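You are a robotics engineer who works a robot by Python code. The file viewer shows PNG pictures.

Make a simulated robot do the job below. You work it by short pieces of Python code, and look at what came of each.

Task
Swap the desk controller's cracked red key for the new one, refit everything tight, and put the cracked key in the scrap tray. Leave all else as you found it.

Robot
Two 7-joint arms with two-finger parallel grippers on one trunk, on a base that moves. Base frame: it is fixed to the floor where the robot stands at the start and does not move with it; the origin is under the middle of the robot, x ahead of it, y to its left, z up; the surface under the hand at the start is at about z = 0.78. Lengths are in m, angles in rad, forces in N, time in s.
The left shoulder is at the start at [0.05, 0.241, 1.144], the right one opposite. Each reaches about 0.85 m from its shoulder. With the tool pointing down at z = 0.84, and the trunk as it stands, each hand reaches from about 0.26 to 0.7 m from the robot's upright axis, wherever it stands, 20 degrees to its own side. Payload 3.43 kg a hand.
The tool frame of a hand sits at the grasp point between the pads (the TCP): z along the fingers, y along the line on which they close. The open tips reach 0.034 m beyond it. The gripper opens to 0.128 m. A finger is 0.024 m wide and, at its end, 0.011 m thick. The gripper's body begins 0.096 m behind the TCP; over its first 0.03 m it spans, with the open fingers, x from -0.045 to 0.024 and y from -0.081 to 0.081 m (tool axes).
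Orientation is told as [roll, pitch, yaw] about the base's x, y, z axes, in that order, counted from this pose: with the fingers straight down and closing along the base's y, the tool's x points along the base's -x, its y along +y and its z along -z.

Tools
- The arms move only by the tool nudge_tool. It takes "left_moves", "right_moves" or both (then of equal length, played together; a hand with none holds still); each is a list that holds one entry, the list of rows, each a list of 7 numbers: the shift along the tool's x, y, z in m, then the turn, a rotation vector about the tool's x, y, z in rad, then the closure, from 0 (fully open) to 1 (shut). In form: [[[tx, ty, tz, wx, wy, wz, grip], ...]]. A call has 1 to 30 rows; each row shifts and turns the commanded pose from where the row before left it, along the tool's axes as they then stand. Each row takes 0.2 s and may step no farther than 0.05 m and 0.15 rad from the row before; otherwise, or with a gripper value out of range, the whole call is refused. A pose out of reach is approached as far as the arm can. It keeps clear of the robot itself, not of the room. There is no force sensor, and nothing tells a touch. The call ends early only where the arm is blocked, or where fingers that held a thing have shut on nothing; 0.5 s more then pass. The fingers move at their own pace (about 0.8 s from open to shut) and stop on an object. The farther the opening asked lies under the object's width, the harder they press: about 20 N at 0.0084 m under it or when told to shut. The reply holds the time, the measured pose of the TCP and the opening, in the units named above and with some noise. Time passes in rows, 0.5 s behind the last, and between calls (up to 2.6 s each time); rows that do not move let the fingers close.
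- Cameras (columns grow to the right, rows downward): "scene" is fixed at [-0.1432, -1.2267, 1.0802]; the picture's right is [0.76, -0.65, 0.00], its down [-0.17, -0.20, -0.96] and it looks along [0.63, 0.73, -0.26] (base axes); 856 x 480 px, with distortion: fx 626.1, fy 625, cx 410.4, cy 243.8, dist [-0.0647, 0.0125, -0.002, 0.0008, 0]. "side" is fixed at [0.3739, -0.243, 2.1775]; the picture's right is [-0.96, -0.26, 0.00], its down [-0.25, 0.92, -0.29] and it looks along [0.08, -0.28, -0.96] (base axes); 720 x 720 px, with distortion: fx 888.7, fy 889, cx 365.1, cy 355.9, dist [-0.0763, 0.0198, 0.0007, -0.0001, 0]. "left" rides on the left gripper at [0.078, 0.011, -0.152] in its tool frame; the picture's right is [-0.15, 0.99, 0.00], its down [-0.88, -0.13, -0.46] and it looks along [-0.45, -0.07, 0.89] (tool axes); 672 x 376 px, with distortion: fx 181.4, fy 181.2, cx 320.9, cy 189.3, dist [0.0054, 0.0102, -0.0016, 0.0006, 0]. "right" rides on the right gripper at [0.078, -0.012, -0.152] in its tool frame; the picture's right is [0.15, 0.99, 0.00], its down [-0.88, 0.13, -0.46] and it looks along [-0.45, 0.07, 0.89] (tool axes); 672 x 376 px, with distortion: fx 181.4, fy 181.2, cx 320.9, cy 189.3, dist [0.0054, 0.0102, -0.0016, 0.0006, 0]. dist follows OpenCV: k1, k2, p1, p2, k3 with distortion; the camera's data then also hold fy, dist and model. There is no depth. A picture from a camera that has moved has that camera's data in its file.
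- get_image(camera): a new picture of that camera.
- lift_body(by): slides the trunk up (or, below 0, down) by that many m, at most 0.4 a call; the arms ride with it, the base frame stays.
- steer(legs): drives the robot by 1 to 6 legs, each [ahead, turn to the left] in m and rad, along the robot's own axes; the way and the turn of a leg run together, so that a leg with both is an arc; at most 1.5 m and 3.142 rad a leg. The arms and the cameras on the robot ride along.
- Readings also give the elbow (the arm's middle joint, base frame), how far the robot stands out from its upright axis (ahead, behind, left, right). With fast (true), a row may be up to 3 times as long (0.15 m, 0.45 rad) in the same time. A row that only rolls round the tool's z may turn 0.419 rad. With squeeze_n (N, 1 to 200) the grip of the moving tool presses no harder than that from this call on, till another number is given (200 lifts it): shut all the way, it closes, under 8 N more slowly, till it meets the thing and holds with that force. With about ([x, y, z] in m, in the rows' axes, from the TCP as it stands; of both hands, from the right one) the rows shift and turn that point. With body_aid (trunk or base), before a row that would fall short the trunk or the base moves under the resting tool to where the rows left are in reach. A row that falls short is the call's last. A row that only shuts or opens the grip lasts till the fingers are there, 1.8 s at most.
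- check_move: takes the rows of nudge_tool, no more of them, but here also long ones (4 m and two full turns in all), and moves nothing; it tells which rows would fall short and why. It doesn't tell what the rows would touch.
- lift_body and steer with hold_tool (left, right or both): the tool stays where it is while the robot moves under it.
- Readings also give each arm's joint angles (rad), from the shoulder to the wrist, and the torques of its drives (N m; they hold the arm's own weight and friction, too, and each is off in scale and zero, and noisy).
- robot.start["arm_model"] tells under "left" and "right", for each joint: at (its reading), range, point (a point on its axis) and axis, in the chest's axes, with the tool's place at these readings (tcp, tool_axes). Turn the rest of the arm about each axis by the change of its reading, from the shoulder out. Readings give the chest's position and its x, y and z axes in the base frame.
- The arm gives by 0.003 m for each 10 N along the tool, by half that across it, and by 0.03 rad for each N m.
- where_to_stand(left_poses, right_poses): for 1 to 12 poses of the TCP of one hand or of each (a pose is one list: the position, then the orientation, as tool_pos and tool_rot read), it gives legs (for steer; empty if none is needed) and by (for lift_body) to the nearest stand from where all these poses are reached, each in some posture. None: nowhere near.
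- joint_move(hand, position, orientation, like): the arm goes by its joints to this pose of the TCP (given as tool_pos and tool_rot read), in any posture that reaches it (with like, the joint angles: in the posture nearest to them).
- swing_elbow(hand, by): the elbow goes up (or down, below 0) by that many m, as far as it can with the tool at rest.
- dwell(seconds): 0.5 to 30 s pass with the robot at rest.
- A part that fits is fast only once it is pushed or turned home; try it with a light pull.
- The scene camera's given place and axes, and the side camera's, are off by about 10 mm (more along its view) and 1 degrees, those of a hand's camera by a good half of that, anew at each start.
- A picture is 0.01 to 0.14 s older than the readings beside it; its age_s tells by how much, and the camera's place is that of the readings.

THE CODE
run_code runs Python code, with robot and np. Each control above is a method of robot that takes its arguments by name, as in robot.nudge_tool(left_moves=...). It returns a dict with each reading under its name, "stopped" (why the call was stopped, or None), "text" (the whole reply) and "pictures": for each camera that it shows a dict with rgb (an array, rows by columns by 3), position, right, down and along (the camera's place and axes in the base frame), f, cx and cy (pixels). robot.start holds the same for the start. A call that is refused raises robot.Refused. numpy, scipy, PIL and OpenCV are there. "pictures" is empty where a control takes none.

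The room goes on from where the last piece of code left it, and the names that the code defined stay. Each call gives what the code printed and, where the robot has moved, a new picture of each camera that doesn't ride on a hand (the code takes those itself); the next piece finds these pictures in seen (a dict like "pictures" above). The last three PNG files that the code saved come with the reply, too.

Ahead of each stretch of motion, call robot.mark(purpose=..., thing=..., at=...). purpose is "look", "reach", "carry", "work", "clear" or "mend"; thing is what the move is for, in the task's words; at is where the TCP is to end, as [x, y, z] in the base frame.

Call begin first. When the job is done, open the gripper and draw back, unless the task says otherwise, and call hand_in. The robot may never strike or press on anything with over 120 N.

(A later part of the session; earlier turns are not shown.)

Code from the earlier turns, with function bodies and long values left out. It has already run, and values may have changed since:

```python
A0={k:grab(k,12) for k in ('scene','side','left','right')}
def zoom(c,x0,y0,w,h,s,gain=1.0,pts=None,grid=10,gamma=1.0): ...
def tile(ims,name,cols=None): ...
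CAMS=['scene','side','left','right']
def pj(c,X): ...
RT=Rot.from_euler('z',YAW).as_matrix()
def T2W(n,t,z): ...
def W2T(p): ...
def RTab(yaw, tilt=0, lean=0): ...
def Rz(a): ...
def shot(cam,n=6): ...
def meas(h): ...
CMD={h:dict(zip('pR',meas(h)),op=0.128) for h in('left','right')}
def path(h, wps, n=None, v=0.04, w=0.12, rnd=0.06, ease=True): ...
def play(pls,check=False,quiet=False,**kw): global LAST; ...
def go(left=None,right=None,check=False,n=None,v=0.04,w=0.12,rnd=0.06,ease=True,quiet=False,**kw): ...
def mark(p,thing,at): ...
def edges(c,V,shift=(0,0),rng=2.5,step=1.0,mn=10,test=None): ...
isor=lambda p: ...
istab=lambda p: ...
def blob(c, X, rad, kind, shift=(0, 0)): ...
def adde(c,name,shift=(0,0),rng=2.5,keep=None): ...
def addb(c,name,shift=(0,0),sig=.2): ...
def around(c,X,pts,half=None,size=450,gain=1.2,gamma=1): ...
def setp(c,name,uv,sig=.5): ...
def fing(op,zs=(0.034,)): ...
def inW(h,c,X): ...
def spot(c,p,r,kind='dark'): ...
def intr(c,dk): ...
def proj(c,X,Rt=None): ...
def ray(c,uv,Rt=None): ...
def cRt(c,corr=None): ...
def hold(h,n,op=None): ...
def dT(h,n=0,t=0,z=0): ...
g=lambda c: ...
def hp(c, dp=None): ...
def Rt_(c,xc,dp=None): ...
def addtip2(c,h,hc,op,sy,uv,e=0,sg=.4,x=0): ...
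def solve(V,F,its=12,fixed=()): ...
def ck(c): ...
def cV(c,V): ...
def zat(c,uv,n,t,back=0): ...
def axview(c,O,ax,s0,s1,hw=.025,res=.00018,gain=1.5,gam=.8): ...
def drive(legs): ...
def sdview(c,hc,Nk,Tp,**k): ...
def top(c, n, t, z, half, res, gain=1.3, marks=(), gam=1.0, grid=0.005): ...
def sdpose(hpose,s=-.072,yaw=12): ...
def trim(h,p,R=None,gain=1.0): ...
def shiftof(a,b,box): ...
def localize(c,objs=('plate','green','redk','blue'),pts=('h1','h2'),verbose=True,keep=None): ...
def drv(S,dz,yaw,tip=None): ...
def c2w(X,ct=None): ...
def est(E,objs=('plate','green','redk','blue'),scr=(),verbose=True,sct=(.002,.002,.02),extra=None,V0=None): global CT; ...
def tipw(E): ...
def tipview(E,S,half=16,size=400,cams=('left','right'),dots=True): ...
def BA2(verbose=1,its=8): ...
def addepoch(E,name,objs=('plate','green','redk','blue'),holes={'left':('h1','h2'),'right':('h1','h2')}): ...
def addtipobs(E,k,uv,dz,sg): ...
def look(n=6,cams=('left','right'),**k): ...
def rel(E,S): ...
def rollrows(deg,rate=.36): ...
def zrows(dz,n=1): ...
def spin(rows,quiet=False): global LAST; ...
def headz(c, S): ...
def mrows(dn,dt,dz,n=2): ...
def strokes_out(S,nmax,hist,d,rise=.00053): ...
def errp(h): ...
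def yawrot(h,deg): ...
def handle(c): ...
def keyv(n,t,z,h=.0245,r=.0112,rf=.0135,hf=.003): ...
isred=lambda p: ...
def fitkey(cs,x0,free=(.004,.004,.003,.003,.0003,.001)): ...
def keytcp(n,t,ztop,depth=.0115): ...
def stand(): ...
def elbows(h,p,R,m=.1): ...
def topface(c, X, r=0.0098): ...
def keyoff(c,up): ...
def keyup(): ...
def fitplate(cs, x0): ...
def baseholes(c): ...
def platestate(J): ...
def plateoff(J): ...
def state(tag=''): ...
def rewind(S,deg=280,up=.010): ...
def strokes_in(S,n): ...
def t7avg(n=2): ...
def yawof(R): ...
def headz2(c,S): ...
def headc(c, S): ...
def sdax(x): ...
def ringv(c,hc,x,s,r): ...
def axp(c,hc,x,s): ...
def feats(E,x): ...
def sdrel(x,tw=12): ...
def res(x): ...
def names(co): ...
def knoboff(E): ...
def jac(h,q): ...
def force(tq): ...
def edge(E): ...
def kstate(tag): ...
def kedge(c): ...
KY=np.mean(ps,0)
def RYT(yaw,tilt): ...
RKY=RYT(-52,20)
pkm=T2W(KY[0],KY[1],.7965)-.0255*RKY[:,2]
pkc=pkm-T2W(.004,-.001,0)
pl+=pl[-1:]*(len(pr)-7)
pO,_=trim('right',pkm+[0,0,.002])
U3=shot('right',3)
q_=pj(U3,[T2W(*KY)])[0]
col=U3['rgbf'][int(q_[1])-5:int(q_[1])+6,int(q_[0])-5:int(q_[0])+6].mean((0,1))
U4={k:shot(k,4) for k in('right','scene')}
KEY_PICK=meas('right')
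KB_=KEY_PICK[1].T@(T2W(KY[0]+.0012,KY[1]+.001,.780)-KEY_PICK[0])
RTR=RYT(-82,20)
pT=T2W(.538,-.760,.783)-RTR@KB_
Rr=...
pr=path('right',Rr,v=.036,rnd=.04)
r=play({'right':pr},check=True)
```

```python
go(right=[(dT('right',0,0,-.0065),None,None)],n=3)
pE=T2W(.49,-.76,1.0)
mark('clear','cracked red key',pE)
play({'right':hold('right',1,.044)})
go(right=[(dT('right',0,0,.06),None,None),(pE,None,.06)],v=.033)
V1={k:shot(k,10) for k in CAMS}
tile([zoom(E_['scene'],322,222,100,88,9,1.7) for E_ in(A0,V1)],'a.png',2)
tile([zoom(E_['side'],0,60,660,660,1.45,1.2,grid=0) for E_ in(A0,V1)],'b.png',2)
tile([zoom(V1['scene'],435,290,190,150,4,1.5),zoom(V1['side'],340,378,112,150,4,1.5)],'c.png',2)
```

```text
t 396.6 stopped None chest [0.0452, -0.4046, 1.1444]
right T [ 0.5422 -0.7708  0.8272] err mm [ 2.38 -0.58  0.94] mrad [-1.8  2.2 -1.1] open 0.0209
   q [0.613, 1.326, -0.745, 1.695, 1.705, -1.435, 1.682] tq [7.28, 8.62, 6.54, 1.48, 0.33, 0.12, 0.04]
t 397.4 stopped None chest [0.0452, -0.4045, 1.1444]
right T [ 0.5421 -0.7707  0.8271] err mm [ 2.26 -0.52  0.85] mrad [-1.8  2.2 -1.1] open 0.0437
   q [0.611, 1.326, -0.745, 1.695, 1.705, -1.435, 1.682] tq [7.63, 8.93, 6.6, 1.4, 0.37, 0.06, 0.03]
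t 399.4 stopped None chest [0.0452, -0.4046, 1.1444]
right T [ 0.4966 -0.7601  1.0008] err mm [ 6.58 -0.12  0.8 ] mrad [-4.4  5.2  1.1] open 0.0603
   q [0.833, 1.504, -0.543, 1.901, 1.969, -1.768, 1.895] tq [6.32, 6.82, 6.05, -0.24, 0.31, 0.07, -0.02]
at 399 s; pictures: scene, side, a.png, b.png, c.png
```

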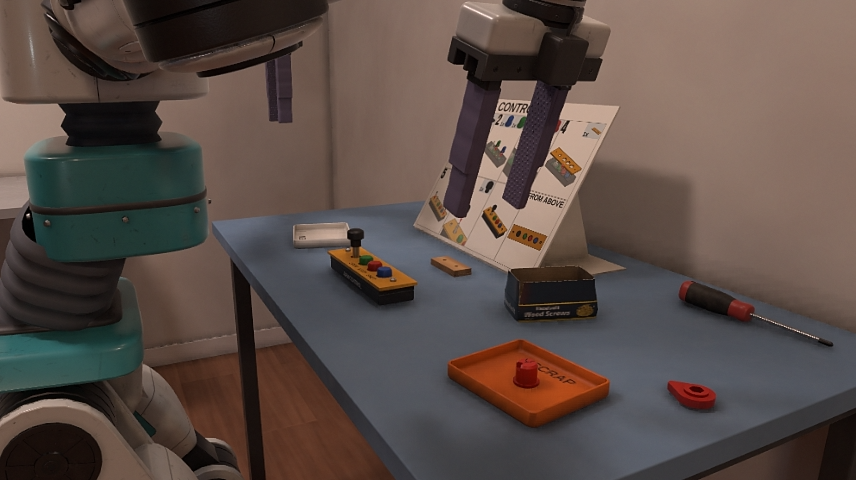

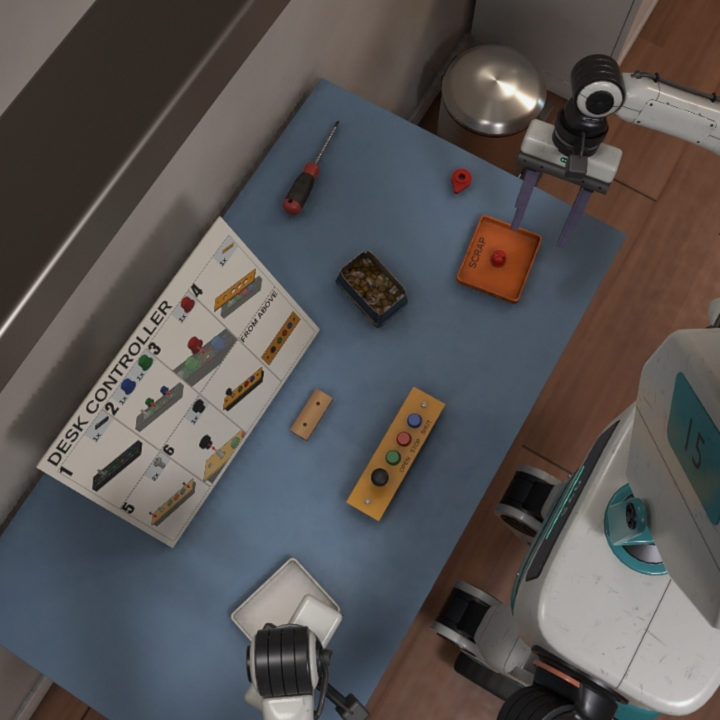

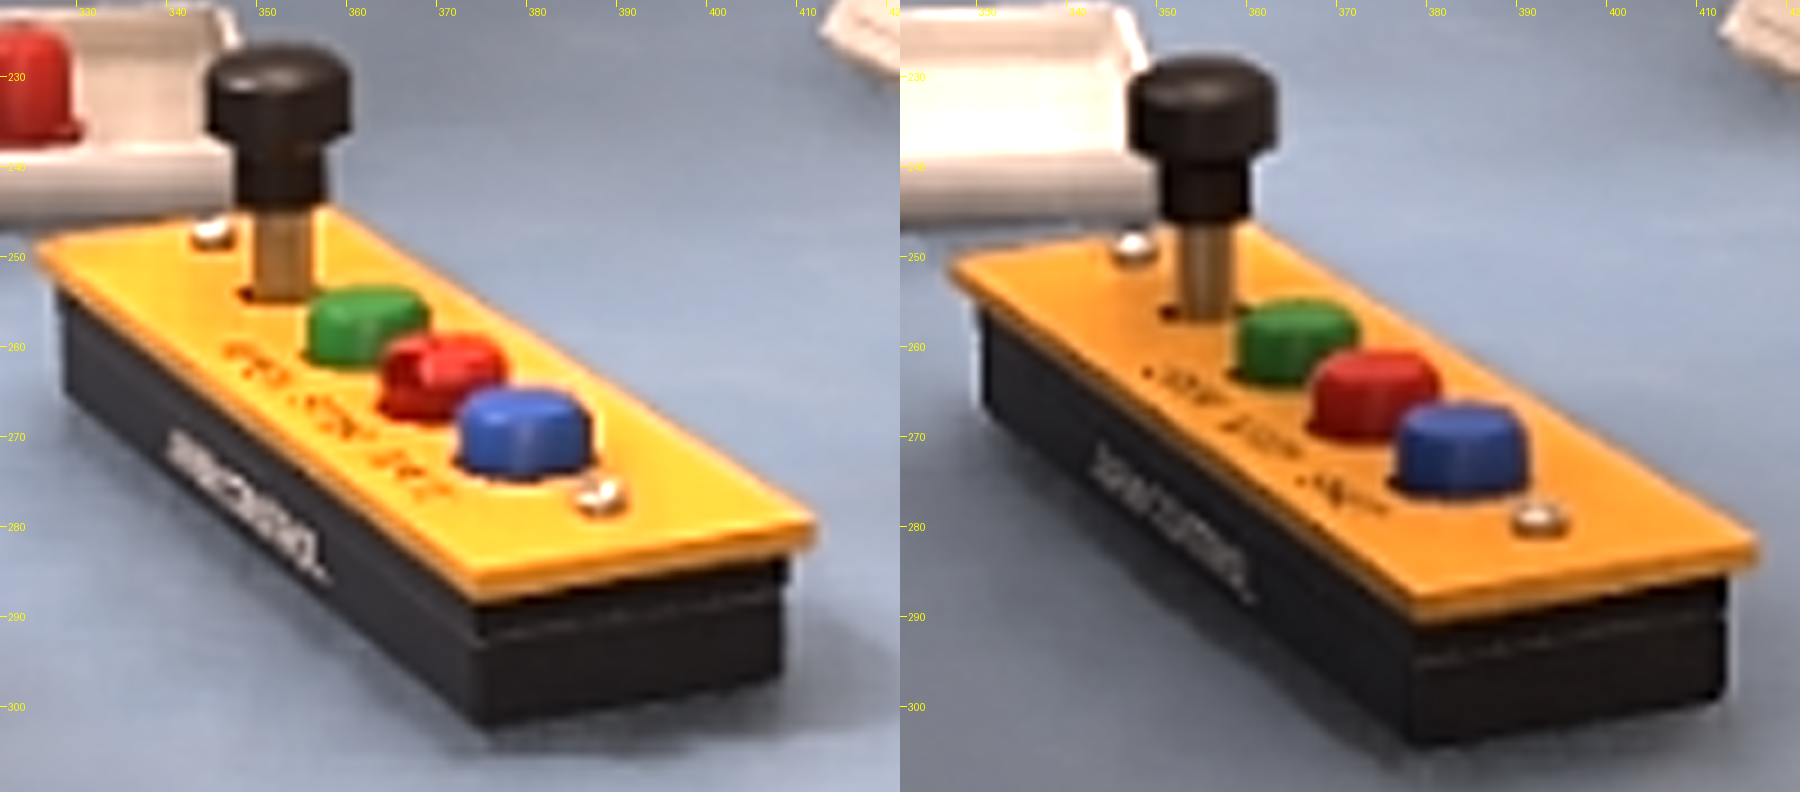

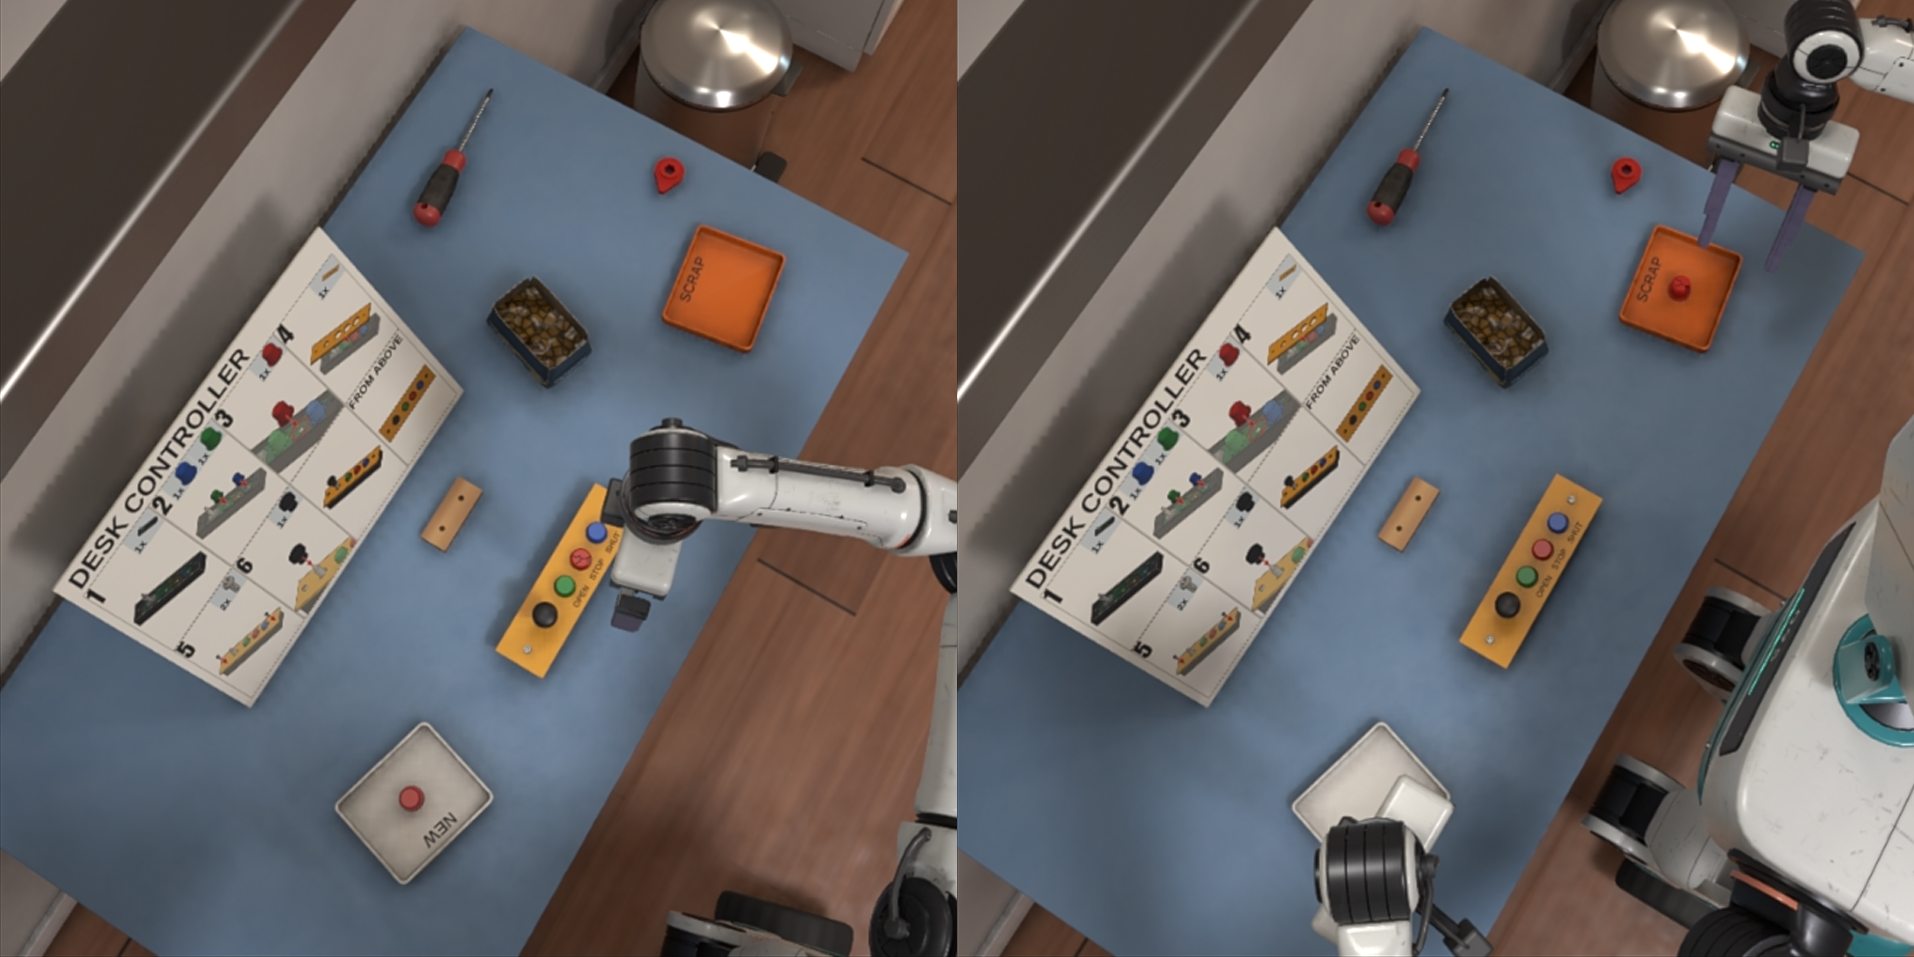

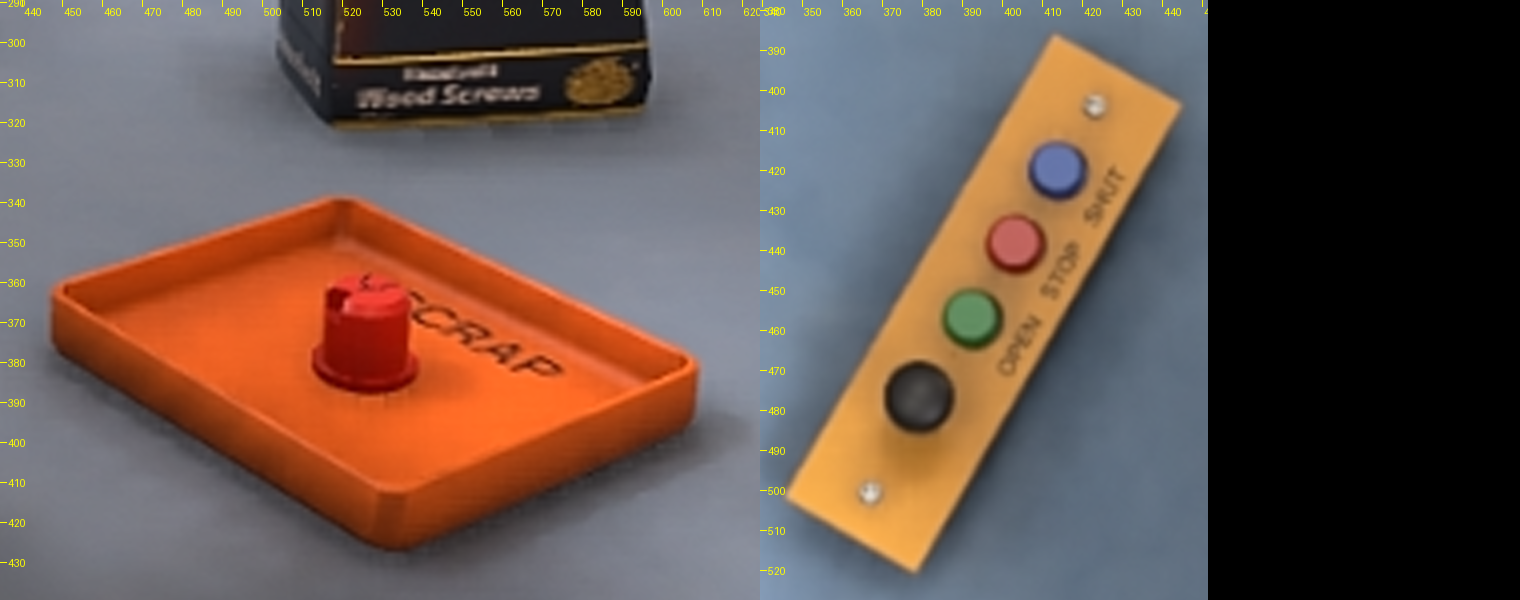

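Request:
hand_in()

```text
Handed in.
```

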